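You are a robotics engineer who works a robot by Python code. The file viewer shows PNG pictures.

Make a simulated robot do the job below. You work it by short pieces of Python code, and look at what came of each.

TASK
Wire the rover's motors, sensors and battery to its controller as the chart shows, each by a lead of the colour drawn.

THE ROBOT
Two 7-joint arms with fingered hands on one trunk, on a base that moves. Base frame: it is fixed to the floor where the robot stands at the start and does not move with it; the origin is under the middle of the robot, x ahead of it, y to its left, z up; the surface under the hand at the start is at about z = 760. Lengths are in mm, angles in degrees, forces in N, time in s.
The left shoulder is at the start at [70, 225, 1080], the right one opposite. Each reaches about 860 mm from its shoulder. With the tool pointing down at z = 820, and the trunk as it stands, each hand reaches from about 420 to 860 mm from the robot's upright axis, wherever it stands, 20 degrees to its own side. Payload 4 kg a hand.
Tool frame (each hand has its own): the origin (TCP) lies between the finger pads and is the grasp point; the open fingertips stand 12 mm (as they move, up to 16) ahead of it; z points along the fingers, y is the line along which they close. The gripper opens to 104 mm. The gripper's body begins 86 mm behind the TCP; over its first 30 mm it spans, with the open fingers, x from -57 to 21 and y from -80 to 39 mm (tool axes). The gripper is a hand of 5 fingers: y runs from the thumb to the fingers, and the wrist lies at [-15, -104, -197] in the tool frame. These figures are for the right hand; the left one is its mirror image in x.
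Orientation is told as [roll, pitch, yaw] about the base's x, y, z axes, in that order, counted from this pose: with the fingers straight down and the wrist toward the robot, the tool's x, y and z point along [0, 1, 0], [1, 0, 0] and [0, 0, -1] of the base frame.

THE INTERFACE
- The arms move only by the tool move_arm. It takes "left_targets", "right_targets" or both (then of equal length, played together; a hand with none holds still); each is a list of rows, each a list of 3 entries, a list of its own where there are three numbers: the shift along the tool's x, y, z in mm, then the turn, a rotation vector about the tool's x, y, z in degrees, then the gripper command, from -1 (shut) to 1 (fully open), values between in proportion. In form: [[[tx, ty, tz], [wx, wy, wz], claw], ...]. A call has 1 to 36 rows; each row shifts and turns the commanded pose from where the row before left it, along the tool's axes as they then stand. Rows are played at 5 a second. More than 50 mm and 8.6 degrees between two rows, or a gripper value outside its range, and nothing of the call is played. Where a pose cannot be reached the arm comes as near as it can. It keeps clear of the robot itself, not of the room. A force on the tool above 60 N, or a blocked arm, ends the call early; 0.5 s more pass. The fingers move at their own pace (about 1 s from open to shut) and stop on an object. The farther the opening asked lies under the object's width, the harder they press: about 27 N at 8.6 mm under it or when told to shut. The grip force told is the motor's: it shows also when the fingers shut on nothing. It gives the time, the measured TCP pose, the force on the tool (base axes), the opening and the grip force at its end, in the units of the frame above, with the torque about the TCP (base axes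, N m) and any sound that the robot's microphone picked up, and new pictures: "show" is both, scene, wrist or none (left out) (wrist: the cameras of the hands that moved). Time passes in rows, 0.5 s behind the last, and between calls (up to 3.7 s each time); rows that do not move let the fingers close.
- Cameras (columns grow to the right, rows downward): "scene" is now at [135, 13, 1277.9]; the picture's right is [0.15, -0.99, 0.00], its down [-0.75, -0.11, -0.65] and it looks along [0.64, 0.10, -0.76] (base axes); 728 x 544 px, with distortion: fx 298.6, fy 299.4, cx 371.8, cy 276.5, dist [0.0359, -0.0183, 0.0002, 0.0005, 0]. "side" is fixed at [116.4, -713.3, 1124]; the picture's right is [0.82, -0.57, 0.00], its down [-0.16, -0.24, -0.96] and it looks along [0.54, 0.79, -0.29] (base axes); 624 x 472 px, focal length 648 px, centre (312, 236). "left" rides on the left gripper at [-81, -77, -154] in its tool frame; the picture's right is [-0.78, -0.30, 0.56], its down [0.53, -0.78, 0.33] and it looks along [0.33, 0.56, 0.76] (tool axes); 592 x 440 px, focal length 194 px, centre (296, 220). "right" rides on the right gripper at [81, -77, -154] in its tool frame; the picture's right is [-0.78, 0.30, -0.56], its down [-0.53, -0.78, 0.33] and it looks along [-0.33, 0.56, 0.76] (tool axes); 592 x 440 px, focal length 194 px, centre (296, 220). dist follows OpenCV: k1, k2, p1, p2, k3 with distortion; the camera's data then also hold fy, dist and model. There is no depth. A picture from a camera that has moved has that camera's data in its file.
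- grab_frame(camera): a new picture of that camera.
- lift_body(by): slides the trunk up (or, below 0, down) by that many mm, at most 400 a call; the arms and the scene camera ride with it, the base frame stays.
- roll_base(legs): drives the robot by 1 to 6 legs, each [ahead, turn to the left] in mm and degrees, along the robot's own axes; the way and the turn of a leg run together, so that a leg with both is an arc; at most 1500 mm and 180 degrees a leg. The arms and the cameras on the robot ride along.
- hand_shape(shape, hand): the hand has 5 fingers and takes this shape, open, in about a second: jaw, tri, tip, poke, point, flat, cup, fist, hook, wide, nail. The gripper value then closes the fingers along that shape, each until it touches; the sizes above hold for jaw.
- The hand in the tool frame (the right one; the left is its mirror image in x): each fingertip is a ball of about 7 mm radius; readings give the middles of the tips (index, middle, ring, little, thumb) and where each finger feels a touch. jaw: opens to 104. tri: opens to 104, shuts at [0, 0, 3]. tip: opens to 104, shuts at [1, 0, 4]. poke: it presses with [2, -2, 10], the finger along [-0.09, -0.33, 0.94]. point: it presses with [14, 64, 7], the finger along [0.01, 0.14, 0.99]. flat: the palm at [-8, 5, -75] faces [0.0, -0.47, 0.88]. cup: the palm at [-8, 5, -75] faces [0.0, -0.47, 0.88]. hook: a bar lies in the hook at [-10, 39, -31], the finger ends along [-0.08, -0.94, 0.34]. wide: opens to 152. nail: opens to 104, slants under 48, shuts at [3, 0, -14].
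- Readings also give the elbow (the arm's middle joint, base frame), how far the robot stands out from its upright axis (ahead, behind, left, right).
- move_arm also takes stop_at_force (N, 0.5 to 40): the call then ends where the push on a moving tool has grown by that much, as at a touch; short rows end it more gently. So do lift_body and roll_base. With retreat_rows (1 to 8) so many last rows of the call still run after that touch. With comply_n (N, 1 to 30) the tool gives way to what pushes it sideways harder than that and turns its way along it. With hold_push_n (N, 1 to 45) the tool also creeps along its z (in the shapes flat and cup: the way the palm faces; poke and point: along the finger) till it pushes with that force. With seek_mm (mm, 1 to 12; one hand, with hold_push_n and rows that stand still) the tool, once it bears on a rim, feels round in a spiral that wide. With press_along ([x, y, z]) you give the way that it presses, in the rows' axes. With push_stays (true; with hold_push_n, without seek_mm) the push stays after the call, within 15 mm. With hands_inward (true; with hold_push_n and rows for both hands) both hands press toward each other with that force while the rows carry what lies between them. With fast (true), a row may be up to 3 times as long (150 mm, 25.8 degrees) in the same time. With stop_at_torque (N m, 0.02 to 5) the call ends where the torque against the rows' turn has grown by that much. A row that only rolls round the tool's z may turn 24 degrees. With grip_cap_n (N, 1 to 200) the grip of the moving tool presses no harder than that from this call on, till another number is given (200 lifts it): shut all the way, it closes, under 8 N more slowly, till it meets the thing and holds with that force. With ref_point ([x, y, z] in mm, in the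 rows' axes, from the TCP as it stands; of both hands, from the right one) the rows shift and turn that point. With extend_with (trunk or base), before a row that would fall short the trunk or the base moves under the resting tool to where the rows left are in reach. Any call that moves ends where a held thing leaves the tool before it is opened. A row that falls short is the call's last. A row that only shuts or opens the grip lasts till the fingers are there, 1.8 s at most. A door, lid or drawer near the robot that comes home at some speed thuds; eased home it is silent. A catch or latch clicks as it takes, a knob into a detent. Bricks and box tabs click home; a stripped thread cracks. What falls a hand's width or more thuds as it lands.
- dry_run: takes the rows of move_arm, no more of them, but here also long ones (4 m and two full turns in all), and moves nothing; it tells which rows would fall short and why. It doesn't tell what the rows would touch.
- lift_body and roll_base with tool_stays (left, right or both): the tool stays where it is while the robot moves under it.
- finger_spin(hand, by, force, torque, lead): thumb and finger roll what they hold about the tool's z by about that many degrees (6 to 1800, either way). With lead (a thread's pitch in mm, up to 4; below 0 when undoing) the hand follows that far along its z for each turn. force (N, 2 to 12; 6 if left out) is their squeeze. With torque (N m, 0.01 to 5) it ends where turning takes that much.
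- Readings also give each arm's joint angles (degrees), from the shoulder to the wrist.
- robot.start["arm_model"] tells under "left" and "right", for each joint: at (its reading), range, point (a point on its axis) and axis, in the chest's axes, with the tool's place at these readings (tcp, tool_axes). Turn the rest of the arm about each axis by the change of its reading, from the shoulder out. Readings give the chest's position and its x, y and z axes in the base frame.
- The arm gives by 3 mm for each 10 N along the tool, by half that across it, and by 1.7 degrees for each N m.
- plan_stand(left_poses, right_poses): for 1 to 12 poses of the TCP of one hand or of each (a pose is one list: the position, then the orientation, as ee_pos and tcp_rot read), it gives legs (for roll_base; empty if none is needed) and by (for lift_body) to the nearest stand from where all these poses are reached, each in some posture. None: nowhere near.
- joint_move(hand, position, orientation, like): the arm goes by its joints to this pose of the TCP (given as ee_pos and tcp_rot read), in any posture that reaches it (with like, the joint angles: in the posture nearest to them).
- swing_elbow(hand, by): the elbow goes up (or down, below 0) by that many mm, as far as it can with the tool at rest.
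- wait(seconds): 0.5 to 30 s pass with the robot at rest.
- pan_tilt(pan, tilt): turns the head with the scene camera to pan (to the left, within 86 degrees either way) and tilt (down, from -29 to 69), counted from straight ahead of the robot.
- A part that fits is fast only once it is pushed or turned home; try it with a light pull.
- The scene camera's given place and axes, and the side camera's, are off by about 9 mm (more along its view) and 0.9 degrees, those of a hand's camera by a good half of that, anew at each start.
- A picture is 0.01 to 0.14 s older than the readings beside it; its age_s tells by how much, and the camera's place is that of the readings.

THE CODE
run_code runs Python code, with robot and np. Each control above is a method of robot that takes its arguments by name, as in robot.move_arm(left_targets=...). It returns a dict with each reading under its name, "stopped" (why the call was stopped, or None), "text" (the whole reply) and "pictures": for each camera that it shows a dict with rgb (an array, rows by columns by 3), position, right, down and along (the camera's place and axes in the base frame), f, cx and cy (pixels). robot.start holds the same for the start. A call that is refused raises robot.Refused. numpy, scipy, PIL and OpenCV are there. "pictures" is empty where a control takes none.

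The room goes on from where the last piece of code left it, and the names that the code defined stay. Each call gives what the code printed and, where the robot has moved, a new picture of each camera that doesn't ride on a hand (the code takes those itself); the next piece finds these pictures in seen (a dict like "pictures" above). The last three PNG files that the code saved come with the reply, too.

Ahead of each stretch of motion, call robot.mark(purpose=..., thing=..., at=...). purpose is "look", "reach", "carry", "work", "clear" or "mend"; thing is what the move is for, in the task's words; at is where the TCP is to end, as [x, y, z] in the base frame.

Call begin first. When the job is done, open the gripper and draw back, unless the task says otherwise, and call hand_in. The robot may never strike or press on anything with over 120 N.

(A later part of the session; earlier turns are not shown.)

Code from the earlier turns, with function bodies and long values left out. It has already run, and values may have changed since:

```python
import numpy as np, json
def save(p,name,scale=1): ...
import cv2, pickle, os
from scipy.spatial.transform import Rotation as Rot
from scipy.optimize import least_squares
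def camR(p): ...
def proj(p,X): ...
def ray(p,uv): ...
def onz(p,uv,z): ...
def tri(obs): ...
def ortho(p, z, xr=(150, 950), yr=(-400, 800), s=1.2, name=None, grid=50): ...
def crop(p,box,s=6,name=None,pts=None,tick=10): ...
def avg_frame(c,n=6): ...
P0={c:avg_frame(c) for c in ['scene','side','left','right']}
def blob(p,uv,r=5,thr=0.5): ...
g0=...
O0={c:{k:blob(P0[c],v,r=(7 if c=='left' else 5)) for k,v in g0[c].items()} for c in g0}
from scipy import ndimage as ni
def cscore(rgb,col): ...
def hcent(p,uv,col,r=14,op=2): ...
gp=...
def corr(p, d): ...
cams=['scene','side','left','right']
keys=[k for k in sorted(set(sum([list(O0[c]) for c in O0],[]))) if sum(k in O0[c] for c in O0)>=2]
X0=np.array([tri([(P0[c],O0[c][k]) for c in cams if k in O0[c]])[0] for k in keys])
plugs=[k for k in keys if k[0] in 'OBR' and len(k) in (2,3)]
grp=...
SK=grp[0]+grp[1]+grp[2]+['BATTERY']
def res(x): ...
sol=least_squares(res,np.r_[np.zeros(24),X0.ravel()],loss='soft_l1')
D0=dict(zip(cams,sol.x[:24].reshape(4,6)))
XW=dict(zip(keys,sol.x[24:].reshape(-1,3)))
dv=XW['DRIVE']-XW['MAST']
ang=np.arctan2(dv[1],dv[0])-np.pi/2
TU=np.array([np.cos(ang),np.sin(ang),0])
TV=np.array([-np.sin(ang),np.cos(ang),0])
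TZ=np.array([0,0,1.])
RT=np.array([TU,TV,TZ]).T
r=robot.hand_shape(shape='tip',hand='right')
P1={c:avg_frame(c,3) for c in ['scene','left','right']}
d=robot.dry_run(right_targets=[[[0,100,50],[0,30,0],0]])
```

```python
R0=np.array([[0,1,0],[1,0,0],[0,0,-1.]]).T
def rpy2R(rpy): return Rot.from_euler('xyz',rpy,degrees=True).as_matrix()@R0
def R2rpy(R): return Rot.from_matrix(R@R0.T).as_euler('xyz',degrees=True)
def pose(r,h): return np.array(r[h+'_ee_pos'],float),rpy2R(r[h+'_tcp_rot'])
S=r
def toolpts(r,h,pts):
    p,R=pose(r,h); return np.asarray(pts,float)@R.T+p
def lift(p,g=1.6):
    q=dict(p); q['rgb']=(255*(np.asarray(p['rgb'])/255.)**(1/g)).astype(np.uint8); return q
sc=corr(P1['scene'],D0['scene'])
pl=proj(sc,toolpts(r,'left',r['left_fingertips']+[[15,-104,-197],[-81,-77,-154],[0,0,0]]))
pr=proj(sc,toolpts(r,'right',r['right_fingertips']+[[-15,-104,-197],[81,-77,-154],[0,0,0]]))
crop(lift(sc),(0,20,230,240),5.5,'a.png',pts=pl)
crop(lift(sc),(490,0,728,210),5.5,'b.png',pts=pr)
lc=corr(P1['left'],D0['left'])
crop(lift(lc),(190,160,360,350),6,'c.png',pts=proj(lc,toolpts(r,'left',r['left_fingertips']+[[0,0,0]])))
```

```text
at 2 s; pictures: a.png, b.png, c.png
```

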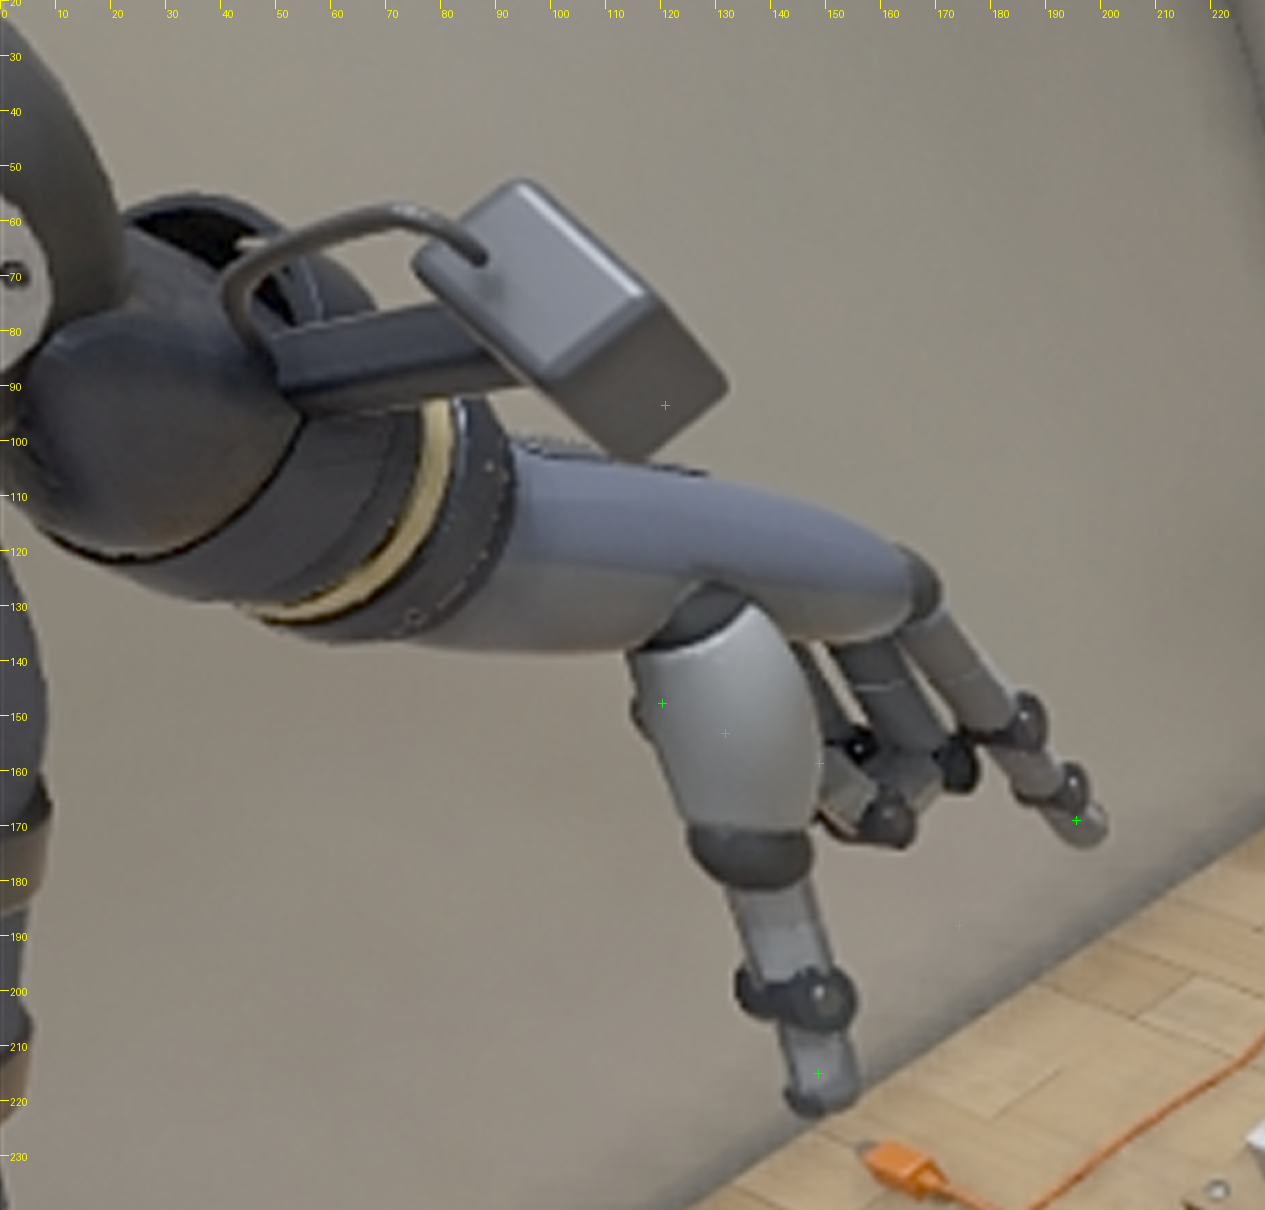

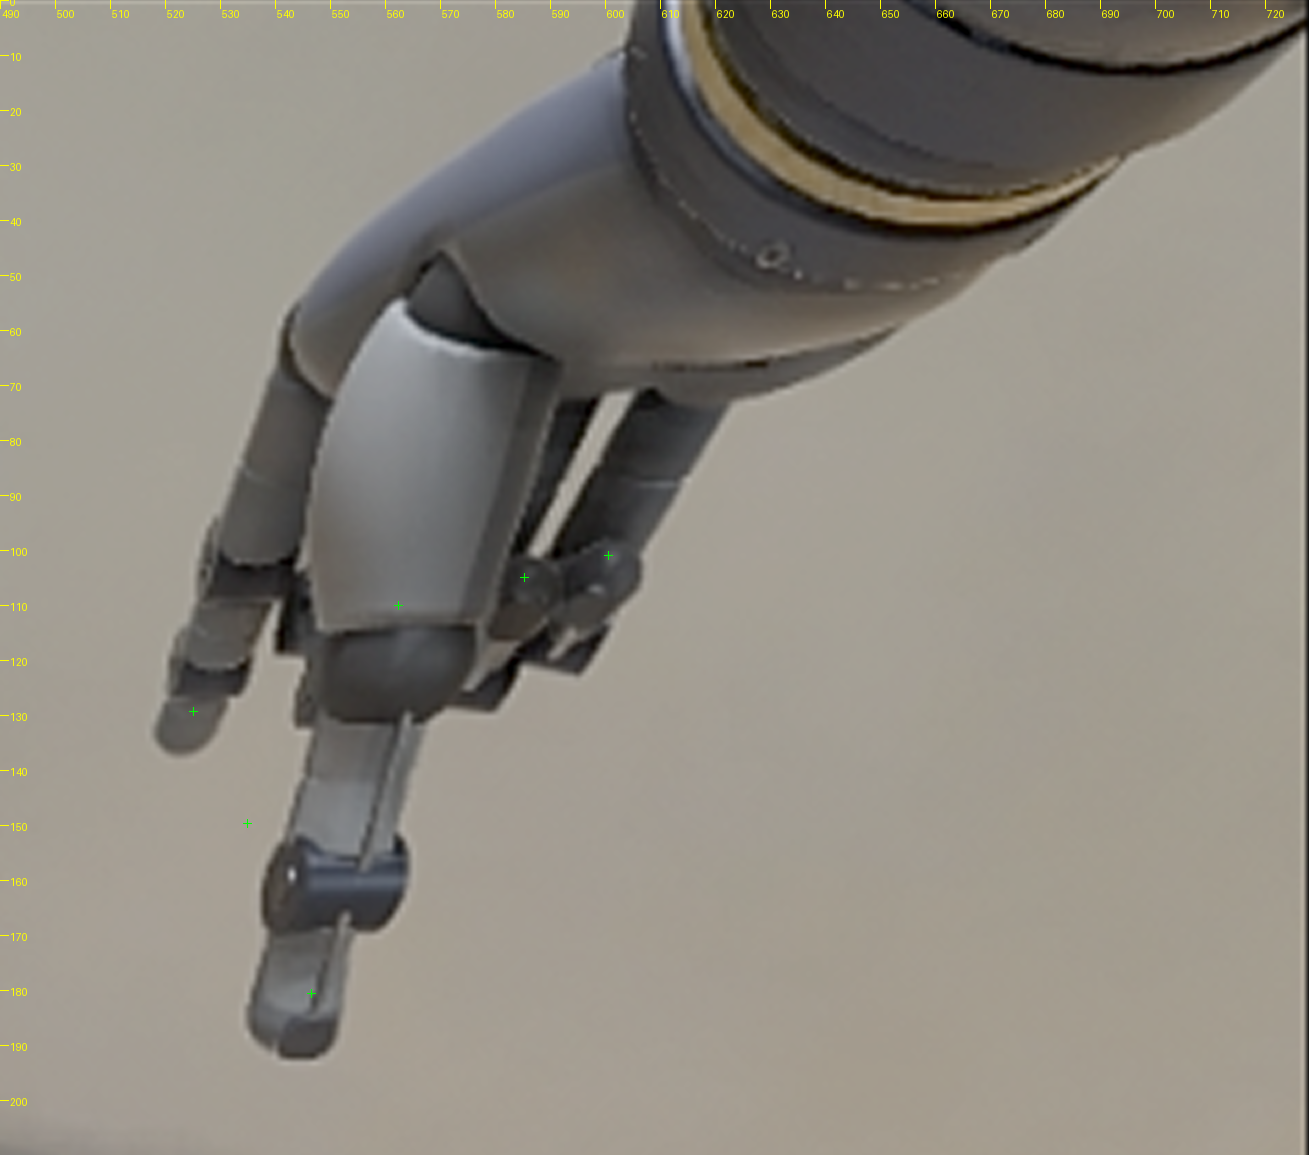

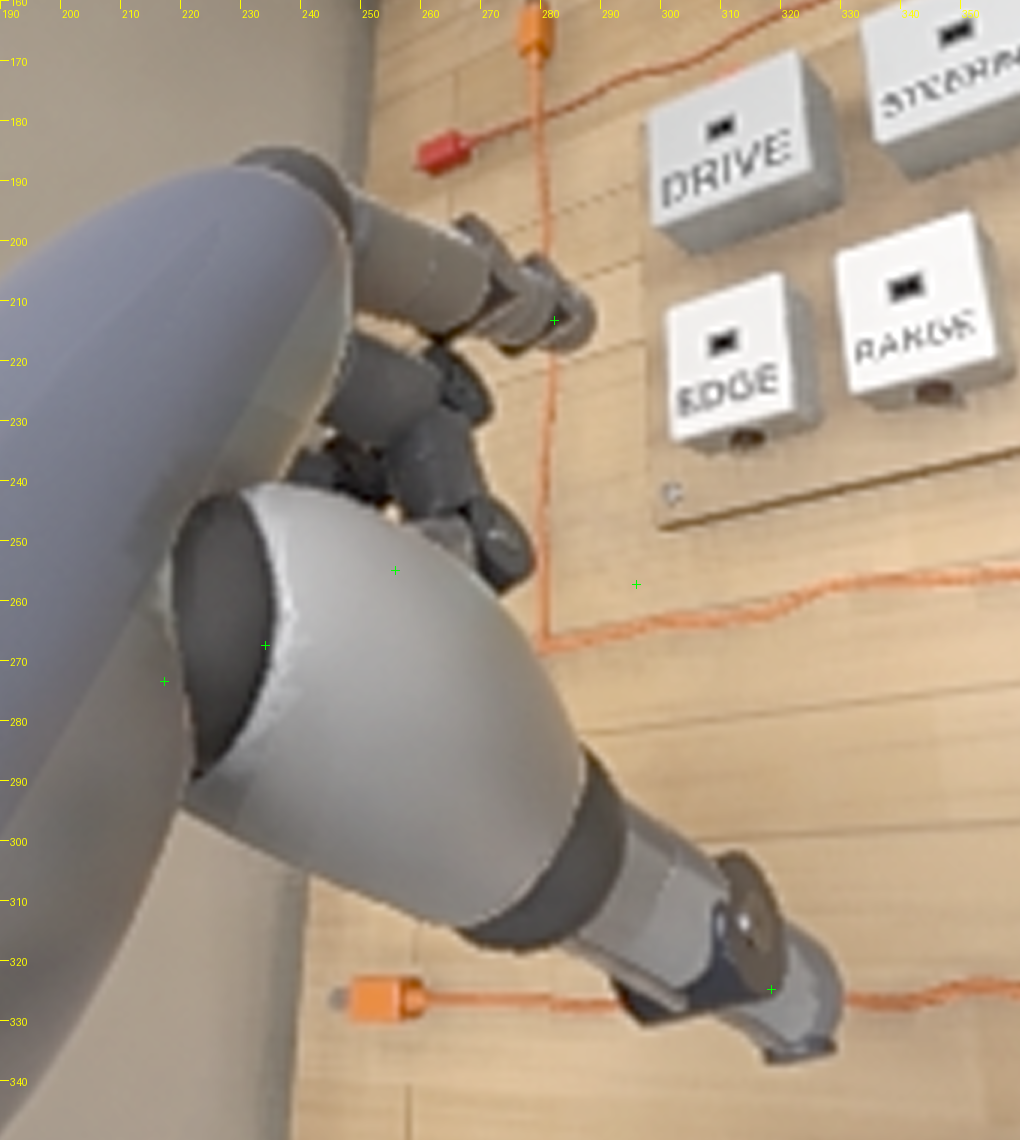

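```python
AM=robot.start['arm_model']
def rotm(a,deg):
    a=np.asarray(a,float); return Rot.from_rotvec(a/np.linalg.norm(a)*np.radians(deg)).as_matrix()
def fk_full(h,q):
    m=AM[h]; R=np.eye(3); t=np.zeros(3); pts=[];axs=[]
    for i in range(7):
        p=np.array(m['point'][i]); a=np.array(m['axis'][i])
        pts.append(R@p+t); axs.append(R@a)
        Ri=rotm(a,q[i]-m['at'][i]); t=t+R@(p-Ri@p); R=R@Ri
    return np.array(pts),np.array(axs),R@np.array(m['tcp'])+t,R@np.array(m['tool_axes']).T
for h in ['left','right']:
    pts,axs,tp,tR=fk_full(h,np.zeros(7)); print(h);print(pts);print(np.round(axs,3));print(tp);print(np.round(tR,3))
pL,RL_=pose(r,'left')
J={'iMCP':((166,126),(238,193)),'iPIP':((184,151),(267,206)),'iDIP':((191,164),(277,211)),'mPIP':((171,158),(264,226)),'mDIP':((158,168),(268,250)),'tCMC':((128,134),(226,265)),'tMCP':((137,174),(281,301)),'tIP':((145,201),(306,317))}
for k,(a,b) in J.items():
    X,e=tri([(sc,a),(lc,b)]); print(k,RL_.T@(X-pL),np.ravel(e))
print(robot.plan_stand(right_poses=[[[757,-247,770],[0,0,-18.5]]]))
print(robot.dry_run(right_targets=[[[0,400,300],[0,30,0],0]]))
```

```text
left
[[  69.8   154.9     0.1 ]
 [  69.8   224.9     0.1 ]
 [  69.86  224.88  -98.88]
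 [  89.85  224.94 -329.88]
 [  69.84  224.89 -429.14]
 [  69.87  224.89 -639.83]
 [  69.89  224.91 -694.81]]
[[ 0. -1. -0.]
 [ 1. -0.  0.]
 [-0. -0.  1.]
 [ 0. -1. -0.]
 [-0. -0.  1.]
 [-0. -1. -0.]
 [-0.  0.  1.]]
[  34.66  209.82 -860.21]
[[ 0.   0.8 -0.6]
 [ 1.  -0.   0. ]
 [ 0.  -0.6 -0.8]]
right
[[  69.8  -155.1     0.1 ]
 [  69.81 -225.1     0.09]
 [  69.76 -225.1   -98.96]
 [  89.84 -225.12 -329.91]
 [  69.87 -225.1  -429.09]
 [  69.88 -225.11 -639.89]
 [  69.9  -225.07 -694.95]]
[[ 0. -1. -0.]
 [-1.  0. -0.]
 [ 0.  0. -1.]
 [-0. -1. -0.]
 [ 0.  0. -1.]
 [-0. -1. -0.]
 [ 0.  0. -1.]]
[  34.69 -210.01 -860.31]
[[ 0.   0.8 -0.6]
 [ 1.   0.   0. ]
 [ 0.  -0.6 -0.8]]
iMCP [-10.16  32.12 -75.45] [ 0.2  -0.27  0.1   0.6 ]
iPIP [ -4.83  46.38 -33.01] [-0.09  0.08  0.   -0.17]
iDIP [ 0.62 54.85 -8.16] [ 0.45 -0.37 -0.05  0.81]
mPIP [  6.27  29.75 -30.42] [ 0.29 -0.14 -0.1   0.45]
mDIP [ 10.5    5.36 -28.51] [ 1.13 -0.28 -0.64  1.52]
tCMC [ -9.75 -28.78 -92.16] [-0.51 -0.07  0.68 -0.71]
tMCP [ -6.55 -45.33 -50.53] [ 0.32  0.01 -0.3   0.44]
tIP [ -1.   -53.97 -16.47] [-0.08  0.    0.06 -0.11]
Traceback (most recent call last):
  File "code9", line 18, in <module>
    print(robot.plan_stand(right_poses=[[[757,-247,770],[0,0,-18.5]]]))
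          ~~~~~~~~~~~~~~~~^^^^^^^^^^^^^^^^^^^^^^^^^^^^^^^^^^^^^^^^^^^^
Refused: a pose must be a list of 6 entries
at 2 s; pictures: none, as the robot has not moved
```

```python
robot.mark(purpose='look',thing='free floor in front of the table',at=[496,-111,1088])
r=robot.pan_tilt(pan=-60,tilt=66); PA=r['pictures']['scene']
save(PA,'a.png',1.5)
r=robot.pan_tilt(pan=55,tilt=62); PB=r['pictures']['scene']
save(PB,'b.png',1.5)
for p in (PA,PB): print({k:v for k,v in p.items() if k!='rgb'})
```

```text
{'position': array([  82.4,  -55.8, 1256.2]), 'right': array([-0.87, -0.5 ,  0.  ]), 'down': array([-0.46,  0.79, -0.41]), 'along': array([ 0.2 , -0.35, -0.91]), 'f': 298.6, 'cx': 371.8, 'cy': 276.5, 'fy': 299.4, 'dist': array([ 0.04, -0.02,  0.  ,  0.  ,  0.  ]), 'model': 'radial', 'age_s': 0.028}
{'position': array([  90.6,   57.7, 1260.8]), 'right': array([ 0.82, -0.57, -0.  ]), 'down': array([-0.51, -0.72, -0.47]), 'along': array([ 0.27,  0.38, -0.88]), 'f': 298.6, 'cx': 371.8, 'cy': 276.5, 'fy': 299.4, 'dist': array([ 0.04, -0.02,  0.  ,  0.  ,  0.  ]), 'model': 'radial', 'age_s': 0.041}
at 6 s; pictures: scene, side, a.png, b.png
```

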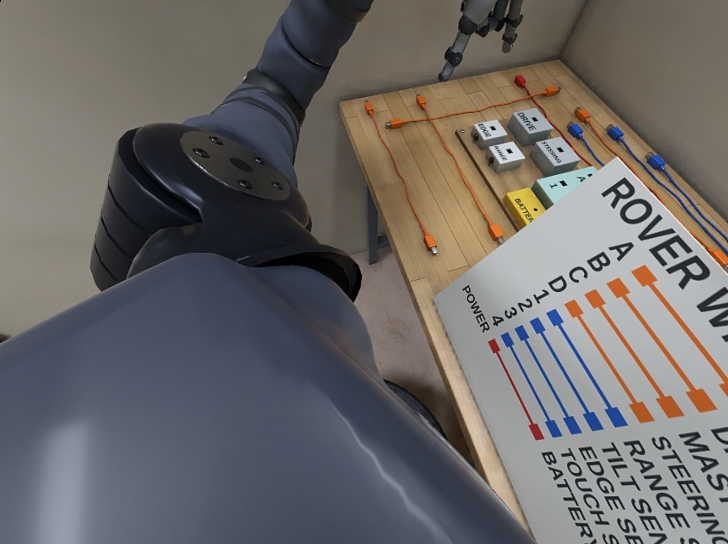

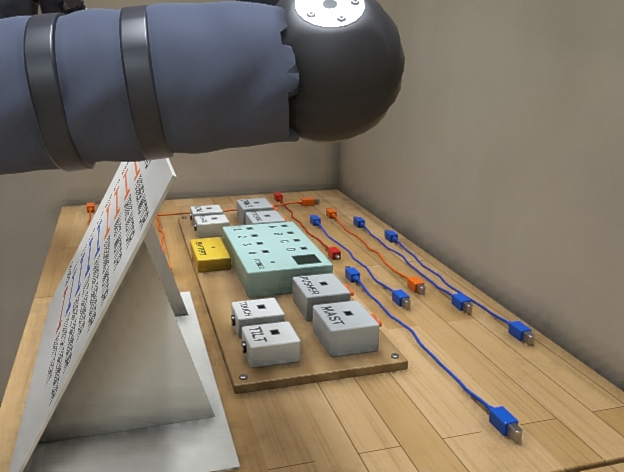

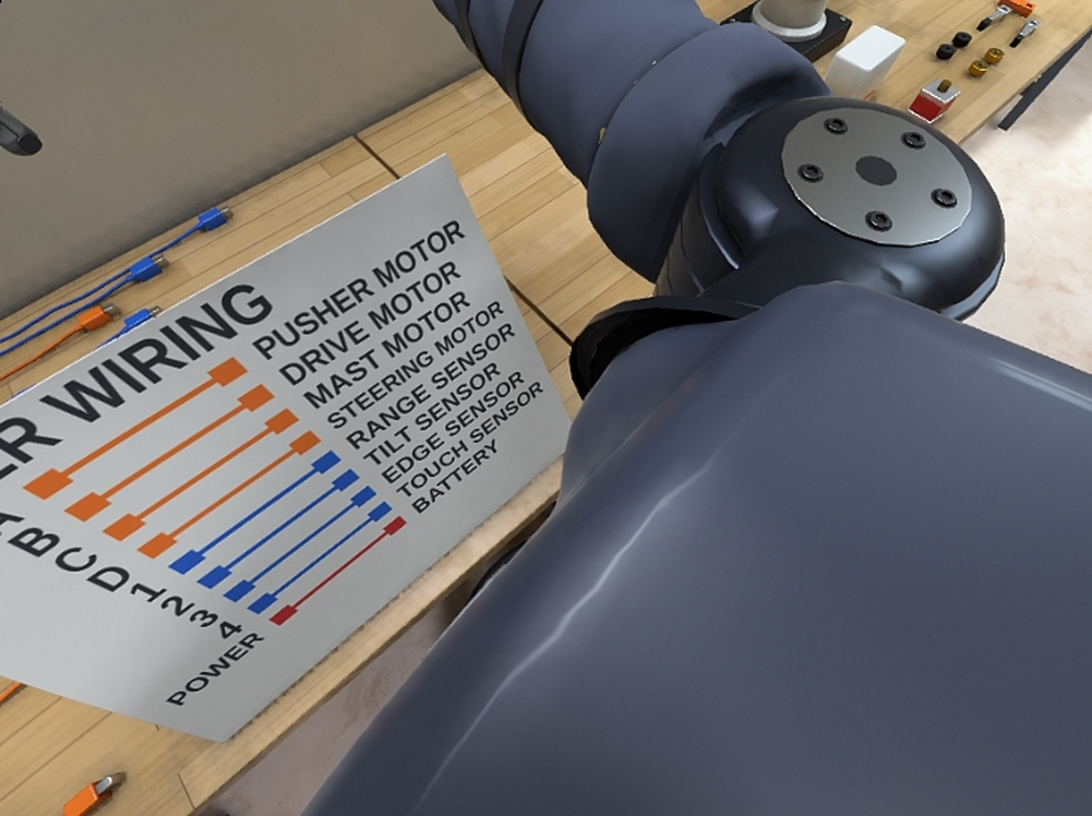

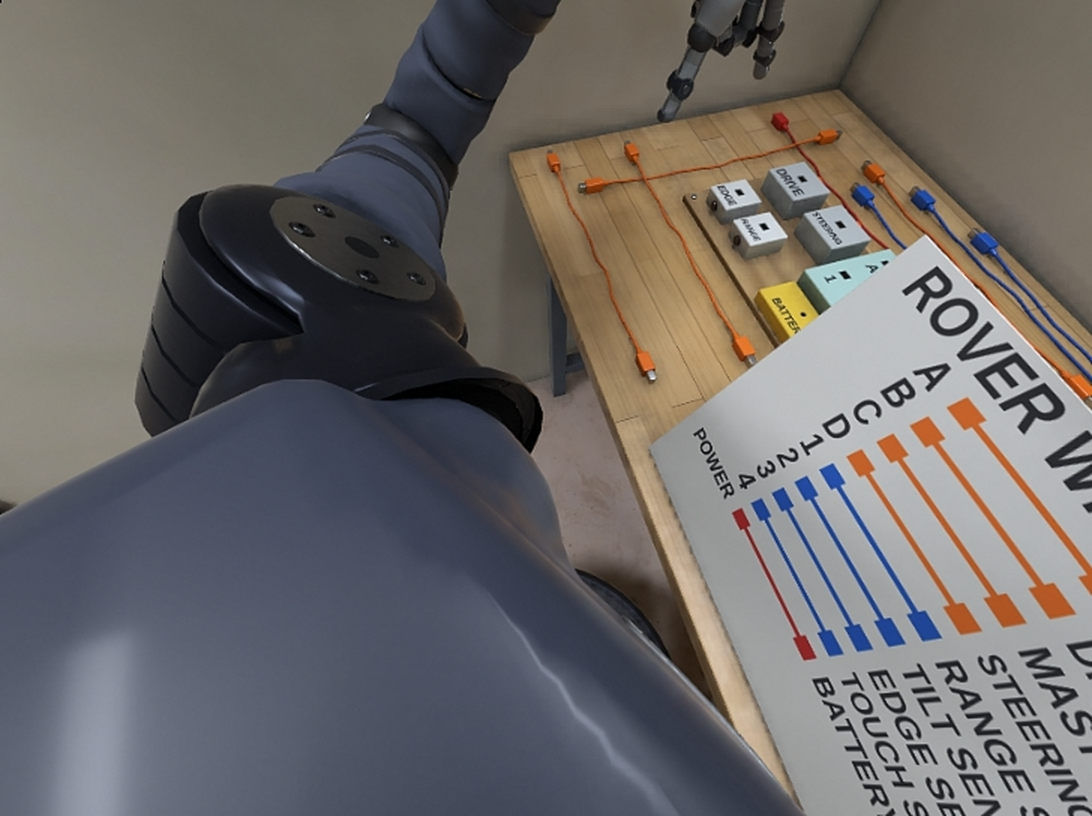

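```python
print(robot.plan_stand(right_poses=[[757,-247,770,0,0,-18.5]]))
print(robot.dry_run(right_targets=[[[0,400,300],[0,30,0],0]])['text'])
# everything below in the table frame (u,v,z)
def Rx(a): c,s=np.cos(a),np.sin(a); o=np.ones_like(c);z=0*c; return np.stack([np.stack([o,z,z],-1),np.stack([z,c,-s],-1),np.stack([z,s,c],-1)],-2)
def Ry(a): c,s=np.cos(a),np.sin(a); o=np.ones_like(c);z=0*c; return np.stack([np.stack([c,z,s],-1),np.stack([z,o,z],-1),np.stack([-s,z,c],-1)],-2)
def Rz(a): c,s=np.cos(a),np.sin(a); o=np.ones_like(c);z=0*c; return np.stack([np.stack([c,-s,z],-1),np.stack([s,c,z],-1),np.stack([z,z,o],-1)],-2)
rad=np.radians; deg=np.degrees
TR0=np.array([[0,.7986,-.6018],[1,0,0],[0,-.6018,-.7986]])
WR={'left':np.array([15,-104.5,-197.2]),'right':np.array([-15,-104.5,-197.2])}
LIM=np.array(AM['left']['range'])
SG={'left':1,'right':-1}
def fk(h,q):
    s=SG[h]; q=rad(np.asarray(q,float))
    R3=Ry(-q[0])@Rx(s*q[1])@Rz(s*q[2]); sh=np.array([69.8,s*225,0]); e=sh+R3@[20,0,-330]
    R4=R3@Ry(-q[3]); w=e+R4@[-20,0,-310]
    R=R4@Rz(s*q[4])@Ry(-q[5])@Rz(s*q[6])@TR0
    return w-R@WR[h],R,sh,e,w
def ik(h,p,R,sw):
    # chest frame; sw: swivel (rad) 0 = elbow straight down, + = outward/up. returns q (n,2,7), elbow (n,3), wrist
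    s=SG[h]; sh=np.array([69.8,s*225,0]); w=p+R@WR[h]; d=w-sh; L=np.linalg.norm(d)
    l1,l2=np.hypot(20,330),np.hypot(20,310)
    c=(L*L-l1*l1-l2*l2)/(2*l1*l2)
    if c>0.995: return None
    q4=np.arccos(max(c,-1))+np.arctan2(20,330)+np.arctan2(20,310)
    e0=np.array([20,0,-330.]); w0=e0+Ry(-q4)@[-20,0,-310]
    a0=w0/np.linalg.norm(w0); b0=e0-a0*(e0@a0); b0/=np.linalg.norm(b0); F0=np.array([a0,b0,np.cross(a0,b0)]).T
    a=d/L; n1=np.array([-0.3,0,-1.]); n1=n1-a*(n1@a); n1/=np.linalg.norm(n1); n2=s*np.cross(a,n1)
    b=np.cos(sw)[:,None]*n1+np.sin(sw)[:,None]*n2
    F=np.stack([np.broadcast_to(a,b.shape),b,np.cross(a,b)],-1); R3=F@F0.T
    e=sh+R3@e0
    q2=np.arcsin(np.clip(-R3[:,1,2],-1,1))*s; q1=-np.arctan2(R3[:,0,2],R3[:,2,2]); q3=s*np.arctan2(R3[:,1,0],R3[:,1,1])
    wrap=lambda x:(x+np.pi)%(2*np.pi)-np.pi
    A=[np.stack([q1,q2,q3],-1),np.stack([wrap(q1+np.pi),np.pi-q2,wrap(q3+np.pi)],-1)]
    W=np.swapaxes(R3@Ry(-q4),1,2)@(R@TR0.T)
    th=np.arccos(np.clip(W[:,2,2],-1,1)); ph=np.arctan2(W[:,1,2],W[:,0,2]); ps=np.arctan2(W[:,2,1],-W[:,2,0])
    B=[np.stack([s*ph,-th,s*ps],-1),np.stack([s*wrap(ph+np.pi),th,s*wrap(ps+np.pi)],-1)]
    Q=np.stack([np.concatenate([x,np.full((len(sw),1),q4),y],-1) for x in A for y in B],1)
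    return deg(Q),e,w
def swivel_of(h,q):
    p,R,sh,e,w=fk(h,q); a=(w-sh)/np.linalg.norm(w-sh); n1=np.array([-0.3,0,-1.]); n1=n1-a*(n1@a); n1/=np.linalg.norm(n1); n2=SG[h]*np.cross(a,n1)
    return np.arctan2((e-sh)@n2,(e-sh)@n1)
for h in ['left','right']:
    q=AM[h]['at']; p,R,sh,e,w=fk(h,q); sw=swivel_of(h,q); print(p,e,deg(sw)); print(ik(h,p,R,np.array([sw]))[0],q)
print(onz(corr(PA,D0['scene']),(445/1.5,153/1.5),1030)@RT, onz(corr(PB,D0['scene']),(922/1.5,235/1.5),1030)@RT)
X,e=tri([(corr(PA,D0['scene']),(445/1.5,153/1.5)),(corr(P0['side'],D0['side']),(172.5,176))]); print(X@RT,e)
print(onz(corr(PA,D0['scene']),(222/1.5,741/1.5),761)@RT,onz(corr(PB,D0['scene']),(558/1.5,393/1.5),0)@RT)
```

```text
{'stopped': None, 'text': 'legs: [[0.0, 45.0], [106.1, 0.0], [0.0, -30.0]]\nby: 0.0', 'legs': [[0.0, 45.0], [106.1, 0.0], [0.0, -30.0]], 'by': 0.0, 'pictures': {}}
right hand would fall short: row 1 (row 1: the arm is stretched; short by 104.0 mm and 6.0 degrees; no clear posture reaches the last pose from here; it does with the base 200.0 mm ahead and 0.0 to the left; with extend_with the robot looks for a place from which the rows are in reach)
right fingertips at the last pose, as now bent (base frame): [[954.0, -110.0, 786.0], [893.0, -142.0, 824.0], [889.0, -160.0, 823.0], [887.0, -173.0, 824.0], [836.0, -110.0, 786.0]]
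[477.19 364.34 -74.64] [ 212.58  500.3  -114.57] 33.924892006608054
[[[  45.     56.79   -4.21  118.63   62.34 -109.17   27.51]
  [  45.     56.79   -4.21  118.63 -117.66  109.17 -152.49]
  [-135.    123.21  175.79  118.63   62.34 -109.17   27.51]
  [-135.    123.21  175.79  118.63 -117.66  109.17 -152.49]]] [45.0, 56.79, -4.21, 118.63, 62.34, -109.17, 27.51]
[ 496.37 -110.51    8.33] [ 361.8  -377.7    26.86] 74.10103937649167
[[[  92.92   30.31  -53.32  111.19   67.   -115.17   66.17]
  [  92.92   30.31  -53.32  111.19 -113.    115.17 -113.83]
  [ -87.08  149.69  126.68  111.19   67.   -115.17   66.17]
  [ -87.08  149.69  126.68  111.19 -113.    115.17 -113.83]]] [92.92, 30.31, -53.32, 111.19, 67.0, -115.17, 66.17]
[ 360.67 -152.49 1030.  ] [ 356.83  253.53 1030.  ]
[ 370.36 -157.26 1022.36] [array([-0.02, -0.02]), array([-0.02,  0.03])]
[222.21 261.66 761.  ] [263.31 787.71   0.  ]
at 6 s; pictures: scene, side
```

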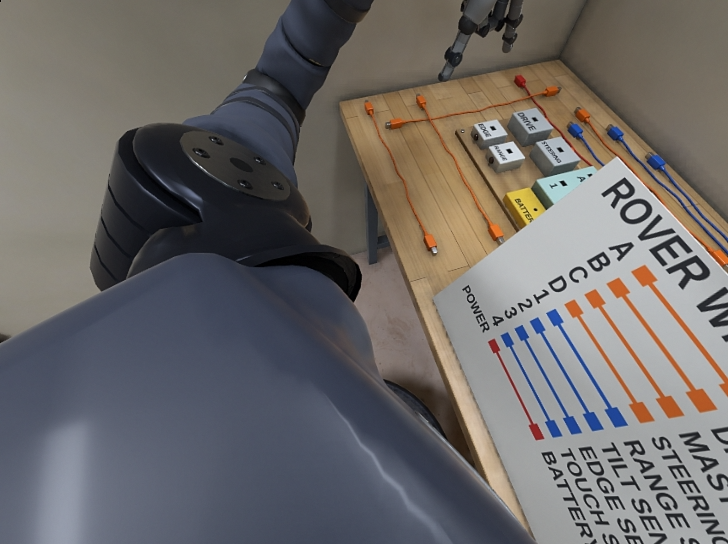

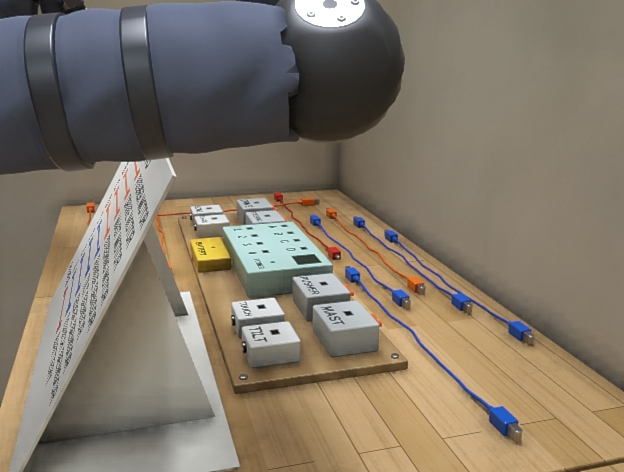

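```python
ZT=761.0
SOCK={k:RT.T@XW[k] for k in SK}
PL={k:RT.T@XW[k] for k in plugs}
PL['O2L']=RT.T@onz(corr(P0['scene'],D0['scene']),O0['scene']['O2L'],769.4)
PL['O3N']=RT.T@onz(corr(P0['scene'],D0['scene']),O0['scene']['O3N'],769.4)
print(PL['O2L'],PL['O3N'])
cr=corr(P0['right'],D0['right']); cl=corr(P0['left'],D0['left'])
for nm,c,pts,z in [('ctl',cr,[(68,143),(139,124.5),(212.5,204),(163,237.5)],811.8),('pusher',cr,[(197.5,230),(218,215),(238.5,238),(220,254.3)],807.7),('touch',cr,[(173,277.7),(197.5,257),(214.7,274.5),(192.5,296)],799.6),('bat',cr,[(29.5,160),(82.5,209.7),(113,195)],793.5),('brace',cr,[(123.5,278),(219.3,365.5)],763),('board',cr,[(273.5,269.5),(216,340)],771)]:
    print(nm,np.array([RT.T@onz(c,p,z) for p in pts])[:,:2].ravel())
def sdbox(P,c,hs):
    q=np.abs(P-c)-hs; return np.linalg.norm(np.maximum(q,0),axis=-1)+np.minimum(q.max(-1),0)
def B(u0,u1,v0,v1,z0,z1): return (np.array([u0+u1,v0+v1,z0+z1])/2,np.array([u1-u0,v1-v0,z1-z0])/2)
BOX={'table':B(195,900,-2000,900,700,ZT),'board':B(430,627,-34,641,750,771),'ctl':B(489,612,183,423,750,811.8),'bat':B(427,484,303,424,750,793.5)}
for k in ['DRIVE','STEERING','PUSHER','MAST']: BOX[k+'_m']=B(537,605,SOCK[k][1]-37,SOCK[k][1]+37,750,807.7)
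for k in ['EDGE','RANGE','TOUCH','TILT']: BOX[k+'_m']=B(445,507,SOCK[k][1]-27,SOCK[k][1]+27,750,799.6)
cA=np.array([0.4939,0,0.8695]); cN=np.array([-0.8695,0,0.4939]); RC=np.array([cA,[0,1,0],cN])
cC=np.array([296,52,892.])-cN*3
def sd_chart(P):
    d=sdbox((P-cC)@RC.T,np.zeros(3),np.array([151,210,3.]))
    for vb in (188,-85):
        a=(P-np.array([402,vb,762.]))@np.array([0.94,0,0.34])
        b=(P-cC)@cN
        d=np.minimum(d,np.maximum(np.maximum(a,b),np.abs(P[...,1]-vb)-3))
    return d
def sd_room(P):
    return {'chart':sd_chart(P),'back':835-P[...,0],'lwall':838-P[...,1],'table':sdbox(P,*BOX['table'])}
def caps(a,b,r0,r1=None,n=None):
    a=np.array(a,float);b=np.array(b,float); r1=r0 if r1 is None else r1
    n=n or int(np.linalg.norm(b-a)/(0.7*min(r0,r1)))+2
    t=np.linspace(0,1,n)[:,None]; return np.c_[a+(b-a)*t,r0+(r1-r0)*t]
HAX=np.array([0,.6018,.7986])
def hand_model(gap=24):
    g=gap/2+7; w=WR['right']
    parts={'tips':np.r_[caps((0,g,3),(1,g+2,-9),7),caps((0,-g,3),(1,-g-1,-15),7.2)],
     'fingers':np.r_[caps((1,g+2,-9),(5,g*.5+15,-33),7.5,8.5),caps((5,g*.5+15,-33),(10,29,-74),8,10),
        caps((1,-g-1,-15),(6,-g*.5-14,-50),9),caps((6,-g*.5-14,-50),(8,-29,-92),12,16)],
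     'curled':np.r_[caps((-7,29,-76),(-7,30,-33),9,8),caps((-7,30,-33),(-9,7,-31),8),caps((-9,7,-31),(-9,-3,-46),7),
        caps((-24,28,-79),(-25,27,-38),9,8),caps((-25,27,-38),(-26,4,-38),8),caps((-26,4,-38),(-25,-7,-54),7),
        caps((-42,24,-86),(-43,22,-46),9,8),caps((-43,22,-46),(-40,1,-47),8),caps((-40,1,-47),(-36,-8,-61),7)],
     'palm':np.r_[tuple(caps((x,25,-84),(x*.8-3,-35,-125),14,19) for x in (8,-10,-27,-44))],
     'flange':caps(w+HAX*78,w+HAX*25,36,42),
     'wrist':np.array([list(w)+[52]]),
     'cam':np.r_[np.array([[81+.33*11+a*-.78+b*-.53,-77-.56*11+a*.3-b*.78,-154-.76*11+a*-.56+b*.33,15] for a in (-11,11) for b in (-10,10)]),caps((80,-85,-165),w+HAX*35,9)]}
    return parts
HM=hand_model()
def hand_pts(h,p,R,hm=None):
    out={}
    for k,a in (hm or HM).items():
        q=a[:,:3]*([-1,1,1] if h=='left' else [1,1,1]); out[k]=(q@R.T+p,a[:,3])
    return out
def hand_clear(h,p,R,occ=(),hm=None,n=4):
    out=[]
    for k,(P,rr) in hand_pts(h,p,R,hm).items():
        ds=sd_room(P)
        for nm,b in BOX.items(): ds[nm]=sdbox(P,*b)
        for s in occ:
            ds['plug'+s]=np.minimum(sdbox(P,SOCK[s]+[0,0,13.5],np.array([8,8.5,13.5])),sdbox(P,SOCK[s]+[0,0,31],np.array([3,3,5])))
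        for nm,d in ds.items():
            if k=='tips' and nm=='table': continue
            out.append((round(float((d-rr).min()),1),k,nm))
    return sorted(out)[:n]
def chest(stand):
    u,v,hd,z=stand; return np.array([u,v,z]),Rz(np.array(rad(hd)))
SW=rad(np.arange(-40,181,10.))
TT=np.linspace(0,1,10)[None,:,None]
def arm_clear_pts(h,stand,e,w):
    c,Rc=chest(stand); sh=np.array([69.8,SG[h]*225,0])
    up=sh+(e[:,None]-sh)*TT; fo=e[:,None]+(w-e[:,None])*TT
    P=np.concatenate([up,fo],1); rr=np.r_[np.full(9,55),62,62,np.full(9,50)]
    Pw=P@Rc.T+c
    d=np.min(list(sd_room(Pw).values()),0)-rr
    body=np.minimum(sdbox(P[:,4:],np.array([-10,0,-250]),np.array([120,160,370])),np.linalg.norm(P[:,4:]-[60,0,230],axis=-1)-110)-rr[4:]
    return d.min(1),body.min(1)
def arm_eval(h,stand,p,R,sw=SW):
    c,Rc=chest(stand); o=ik(h,Rc.T@(p-c),Rc.T@R,sw)
    if o is None: return None
    Q,e,w=o
    jm=np.minimum(Q-LIM[:,0],LIM[:,1]-Q); jm[...,3]=np.minimum(jm[...,3],Q[...,3]-15); jm=jm.min(-1)
    d,b=arm_clear_pts(h,stand,e,w)
    return Q,jm,d,b
def score(h,stand,p,R):
    o=arm_eval(h,stand,p,R)
    if o is None: return -99,0
    Q,jm,d,b=o; s=np.minimum(np.minimum(d,b+20),jm.max(1)*3); i=s.argmax(); return s[i],deg(SW[i])
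def tool_R(h,opt,a,y,phi):
    # a: plug axis (to the tip), y: tool y; the plug's axis lies at phi from tool z, toward the little (opt 1) or index (opt 2) side
    sx=(-1 if opt==1 else 1)*(1 if h=='right' else -1)
    at=np.array([sx*np.sin(rad(phi)),0,np.cos(rad(phi))]); yt=np.array([0,1.,0])
    a=np.array(a,float);y=np.array(y,float); a/=np.linalg.norm(a); y-=a*(a@y); y/=np.linalg.norm(y)
    return np.array([a,y,np.cross(a,y)]).T@np.array([at,yt,np.cross(at,yt)])
def pick_pose(h,k,phi=47,a=None):
    a=np.array({'L':[0,1,0],'R':[0,-1,0],'F':[1,0,0],'N':[-1,0,0]}[k[-1]],float) if a is None else a
    y=[1,0,0] if k[-1] in 'LR' else [0,1,0]
    for opt in (1,2):
        R=tool_R(h,opt,a,y,phi)
        if R[2,2]<0: break
    return PL[k]-a*3+[0,0,1.5]-R[:,2]*3,R,opt
def ins_pose(h,opt,s,near,phi=47):
    R=tool_R(h,opt,[0,0,-1],[1 if near else -1,0,0],phi)
    return SOCK[s]+[0,0,16.5]-R[:,2]*3,R
for k in sorted(PL):
    for h in ['left','right']:
        p,R,opt=pick_pose(h,k); print(k,h,opt,hand_clear(h,p,R,n=3))
```

```text
[389.09 763.31 769.4 ] [300.8  707.23 769.4 ]
ctl [486.89 415.4  608.63 416.93 607.96 191.87 486.67 189.72]
pusher [544.16 164.15 601.27 164.9  599.47  93.69 542.63  93.74]
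touch [452.4  119.27 508.53 120.29 508.28  69.06 452.97  68.39]
bat [432.46 416.51 432.9  307.52 481.6  309.78]
brace [402.65 177.48 403.28 -73.8 ]
board [627.32 -32.18 429.53 -32.33]
B1L left 1 [(-4.1, 'cam', 'ctl'), (10.5, 'fingers', 'table'), (32.9, 'curled', 'table')]
B1L right 2 [(8.4, 'curled', 'table'), (11.8, 'fingers', 'table'), (25.6, 'flange', 'STEERING_m')]
B1R left 2 [(8.6, 'curled', 'table'), (12.0, 'fingers', 'table'), (20.1, 'flange', 'ctl')]
B1R right 1 [(-3.2, 'cam', 'ctl'), (10.7, 'fingers', 'table'), (33.1, 'curled', 'table')]
B2L left 1 [(10.5, 'fingers', 'table'), (22.8, 'fingers', 'back'), (22.8, 'palm', 'back')]
B2L right 2 [(8.4, 'curled', 'table'), (11.8, 'fingers', 'table'), (22.8, 'fingers', 'back')]
B2R left 2 [(8.6, 'curled', 'table'), (12.0, 'fingers', 'table'), (23.7, 'fingers', 'back')]
B2R right 1 [(10.6, 'fingers', 'table'), (23.7, 'fingers', 'back'), (23.7, 'palm', 'back')]
B3L left 1 [(-2.1, 'fingers', 'back'), (-2.1, 'palm', 'back'), (-1.1, 'curled', 'back')]
B3L right 2 [(-2.1, 'fingers', 'back'), (-2.1, 'palm', 'back'), (-1.1, 'curled', 'back')]
B3R left 2 [(-0.7, 'fingers', 'back'), (-0.7, 'palm', 'back'), (0.3, 'curled', 'back')]
B3R right 1 [(-0.7, 'fingers', 'back'), (-0.7, 'palm', 'back'), (0.3, 'curled', 'back')]
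B4L left 1 [(-0.2, 'cam', 'MAST_m'), (8.7, 'tips', 'board'), (9.5, 'cam', 'PUSHER_m')]
B4L right 2 [(8.3, 'curled', 'table'), (8.7, 'tips', 'board'), (11.2, 'fingers', 'board')]
B4R left 2 [(8.4, 'curled', 'table'), (11.9, 'fingers', 'table'), (29.6, 'palm', 'table')]
B4R right 1 [(-0.1, 'cam', 'MAST_m'), (10.5, 'fingers', 'table'), (32.9, 'curled', 'table')]
O1L left 1 [(10.4, 'fingers', 'table'), (32.8, 'curled', 'table'), (48.6, 'cam', 'table')]
O1L right 2 [(8.3, 'curled', 'table'), (11.8, 'fingers', 'table'), (29.5, 'palm', 'table')]
O1R left 2 [(8.5, 'curled', 'table'), (12.0, 'fingers', 'table'), (29.6, 'palm', 'table')]
O1R right 1 [(10.6, 'fingers', 'table'), (33.0, 'curled', 'table'), (48.7, 'cam', 'table')]
O2L left 1 [(10.5, 'fingers', 'table'), (32.9, 'curled', 'table'), (46.6, 'cam', 'table')]
O2L right 2 [(8.4, 'curled', 'table'), (11.9, 'fingers', 'table'), (29.5, 'palm', 'table')]
O2R left 2 [(4.8, 'curled', 'bat'), (8.7, 'curled', 'table'), (11.0, 'fingers', 'bat')]
O2R right 1 [(7.5, 'curled', 'bat'), (9.8, 'fingers', 'bat'), (10.8, 'fingers', 'table')]
O3F left 2 [(8.4, 'curled', 'table'), (11.8, 'fingers', 'table'), (27.2, 'flange', 'DRIVE_m')]
O3F right 1 [(2.2, 'cam', 'DRIVE_m'), (10.5, 'fingers', 'table'), (20.1, 'cam', 'EDGE_m')]
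O3N left 1 [(10.4, 'cam', 'EDGE_m'), (10.5, 'fingers', 'table'), (32.9, 'curled', 'table')]
O3N right 2 [(8.4, 'curled', 'table'), (11.9, 'fingers', 'table'), (29.5, 'palm', 'table')]
O4L left 1 [(10.4, 'fingers', 'table'), (20.4, 'cam', 'ctl'), (30.9, 'cam', 'STEERING_m')]
O4L right 2 [(8.3, 'curled', 'table'), (11.7, 'fingers', 'table'), (29.4, 'palm', 'table')]
O4R left 2 [(8.6, 'curled', 'table'), (12.0, 'fingers', 'table'), (29.7, 'palm', 'table')]
O4R right 1 [(10.7, 'fingers', 'table'), (18.1, 'cam', 'ctl'), (33.1, 'curled', 'table')]
RL left 1 [(-0.2, 'cam', 'DRIVE_m'), (10.5, 'fingers', 'table'), (32.9, 'curled', 'table')]
RL right 2 [(8.4, 'curled', 'table'), (11.8, 'fingers', 'table'), (29.5, 'palm', 'table')]
RR left 2 [(8.5, 'curled', 'table'), (11.9, 'fingers', 'table'), (12.2, 'tips', 'board')]
RR right 1 [(-0.1, 'cam', 'DRIVE_m'), (8.3, 'cam', 'STEERING_m'), (10.6, 'fingers', 'table')]
at 6 s; pictures: none, as the robot has not moved
```

```python
BOX={'table':B(195,900,-2000,900,700,ZT),'board':B(429.5,627.5,-32,640,750,771),'ctl':B(487,608.5,190,416.5,750,811.8),'bat':B(432.5,483,308,417,750,793.5)}
for k in ['DRIVE','STEERING','PUSHER','MAST']: BOX[k+'_m']=B(543,601,SOCK[k][1]-35.5,SOCK[k][1]+35.5,750,807.7)
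for k in ['EDGE','RANGE','TOUCH','TILT']: BOX[k+'_m']=B(452.5,508.5,SOCK[k][1]-25.5,SOCK[k][1]+25.5,750,799.6)
def sd_chart(P):
    d=sdbox((P-cC)@RC.T,np.zeros(3),np.array([151,210,3.]))
    for vb in (177.5,-74):
        a=(P-np.array([403,vb,762.]))@np.array([0.94,0,0.34]); b=(P-cC)@cN
        d=np.minimum(d,np.maximum(np.maximum(a,b),np.abs(P[...,1]-vb)-3))
    return d
ORD=['A','B','C','D','1','2','3','4','POWER','BATTERY','DRIVE','STEERING','PUSHER','MAST','EDGE','RANGE','TOUCH','TILT']
for s in ORD:
    for h,opt,near in [('right',1,True),('left',2,True),('left',1,True),('right',2,True),('right',1,False),('left',2,False),('left',1,False),('right',2,False)]:
        p,R=ins_pose(h,opt,s,near)
        c=hand_clear(h,p,R,occ=[x for x in ORD if x!=s],n=40)
        bad={}
        for d,k,nm in c:
            if d<8 and k!='tips' and nm not in bad: bad[nm]=d
        print(s,h[0],opt,'near' if near else 'far ','leanL' if R[1,2]<0 else 'leanR',' '.join(f'{k}:{v:.0f}' for k,v in bad.items()),end=' | ')
    print()
```

```text
A r 1 near leanR plugB:-10 plugC:-0 | A l 2 near leanR  | A l 1 near leanL plugSTEERING:3 | A r 2 near leanL  | A r 1 far  leanL plugSTEERING:-2 | A l 2 far  leanL  | A l 1 far  leanR plugB:-10 plugC:-0 | A r 2 far  leanR  | 
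B r 1 near leanR plugC:-10 plugD:-0 | B l 2 near leanR  | B l 1 near leanL plugA:-10 | B r 2 near leanL  | B r 1 far  leanL plugA:-10 | B l 2 far  leanL  | B l 1 far  leanR plugC:-10 plugD:-0 | B r 2 far  leanR  | 
C r 1 near leanR plugD:-10 | C l 2 near leanR  | C l 1 near leanL plugB:-9 plugA:0 | C r 2 near leanL  | C r 1 far  leanL plugB:-9 plugA:0 | C l 2 far  leanL  | C l 1 far  leanR plugD:-10 | C r 2 far  leanR  | 
D r 1 near leanR  | D l 2 near leanR  | D l 1 near leanL plugC:-10 plugB:-0 | D r 2 near leanL  | D r 1 far  leanL plugC:-10 plugB:-0 | D l 2 far  leanL  | D l 1 far  leanR  | D r 2 far  leanR  | 
1 r 1 near leanR plug2:-10 plug3:-0 | 1 l 2 near leanR  | 1 l 1 near leanL  | 1 r 2 near leanL  | 1 r 1 far  leanL  | 1 l 2 far  leanL  | 1 l 1 far  leanR plug2:-10 plug3:-0 | 1 r 2 far  leanR  | 
2 r 1 near leanR plug3:-10 plug4:-0 | 2 l 2 near leanR  | 2 l 1 near leanL plug1:-10 | 2 r 2 near leanL  | 2 r 1 far  leanL plug1:-10 | 2 l 2 far  leanL  | 2 l 1 far  leanR plug3:-10 plug4:-0 | 2 r 2 far  leanR  | 
3 r 1 near leanR plug4:-10 plugPOWER:3 | 3 l 2 near leanR  | 3 l 1 near leanL plug2:-10 plug1:-0 | 3 r 2 near leanL  | 3 r 1 far  leanL plug2:-10 plug1:-0 | 3 l 2 far  leanL  | 3 l 1 far  leanR plug4:-10 plugPOWER:3 | 3 r 2 far  leanR  | 
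4 r 1 near leanR plugPOWER:-9 | 4 l 2 near leanR  | 4 l 1 near leanL plug3:-10 plug2:-0 | 4 r 2 near leanL  | 4 r 1 far  leanL plug3:-10 plug2:-0 | 4 l 2 far  leanL  | 4 l 1 far  leanR plugPOWER:-9 | 4 r 2 far  leanR  | 
POWER r 1 near leanR  | POWER l 2 near leanR  | POWER l 1 near leanL plug4:-10 plug3:3 | POWER r 2 near leanL  | POWER r 1 far  leanL plug4:-10 plug3:3 | POWER l 2 far  leanL  | POWER l 1 far  leanR  | POWER r 2 far  leanR  | 
BATTERY r 1 near leanR chart:-25 ctl:-6 | BATTERY l 2 near leanR chart:-36 ctl:-1 | BATTERY l 1 near leanL ctl:-0 | BATTERY r 2 near leanL ctl:-1 | BATTERY r 1 far  leanL ctl:3 | BATTERY l 2 far  leanL ctl:2 | BATTERY l 1 far  leanR ctl:3 | BATTERY r 2 far  leanR ctl:2 | 
DRIVE r 1 near leanR plugSTEERING:2 | DRIVE l 2 near leanR  | DRIVE l 1 near leanL  | DRIVE r 2 near leanL  | DRIVE r 1 far  leanL  | DRIVE l 2 far  leanL  | DRIVE l 1 far  leanR plugSTEERING:2 | DRIVE r 2 far  leanR  | 
STEERING r 1 near leanR plugA:-5 ctl:6 | STEERING l 2 near leanR  | STEERING l 1 near leanL plugDRIVE:2 | STEERING r 2 near leanL  | STEERING r 1 far  leanL plugDRIVE:2 | STEERING l 2 far  leanL  | STEERING l 1 far  leanR plugA:-1 plug1:6 ctl:6 | STEERING r 2 far  leanR  | 
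PUSHER r 1 near leanR plugMAST:2 | PUSHER l 2 near leanR  | PUSHER l 1 near leanL ctl:6 | PUSHER r 2 near leanL  | PUSHER r 1 far  leanL ctl:6 plugPOWER:6 | PUSHER l 2 far  leanL  | PUSHER l 1 far  leanR plugMAST:2 | PUSHER r 2 far  leanR  | 
MAST r 1 near leanR  | MAST l 2 near leanR  | MAST l 1 near leanL plugPUSHER:2 | MAST r 2 near leanL  | MAST r 1 far  leanL plugPUSHER:2 | MAST l 2 far  leanL  | MAST l 1 far  leanR  | MAST r 2 far  leanR  | 
EDGE r 1 near leanR plugRANGE:-6 | EDGE l 2 near leanR  | EDGE l 1 near leanL  | EDGE r 2 near leanL  | EDGE r 1 far  leanL  | EDGE l 2 far  leanL  | EDGE l 1 far  leanR plugRANGE:-6 | EDGE r 2 far  leanR plugA:6 | 
RANGE r 1 near leanR plug1:7 | RANGE l 2 near leanR  | RANGE l 1 near leanL plugEDGE:-7 | RANGE r 2 near leanL  | RANGE r 1 far  leanL plugEDGE:-7 | RANGE l 2 far  leanL  | RANGE l 1 far  leanR  | RANGE r 2 far  leanR plugB:0 | 
TOUCH r 1 near leanR chart:-12 plugTILT:-6 | TOUCH l 2 near leanR chart:-19 | TOUCH l 1 near leanL chart:-8 | TOUCH r 2 near leanL chart:-19 | TOUCH r 1 far  leanL  | TOUCH l 2 far  leanL plugD:-3 | TOUCH l 1 far  leanR plugTILT:-6 | TOUCH r 2 far  leanR  | 
TILT r 1 near leanR chart:-8 | TILT l 2 near leanR chart:-19 | TILT l 1 near leanL chart:-11 plugTOUCH:-6 | TILT r 2 near leanL chart:-19 | TILT r 1 far  leanL plugTOUCH:-6 | TILT l 2 far  leanL  | TILT l 1 far  leanR  | TILT r 2 far  leanR  |
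at 6 s; pictures: none, as the robot has not moved
```

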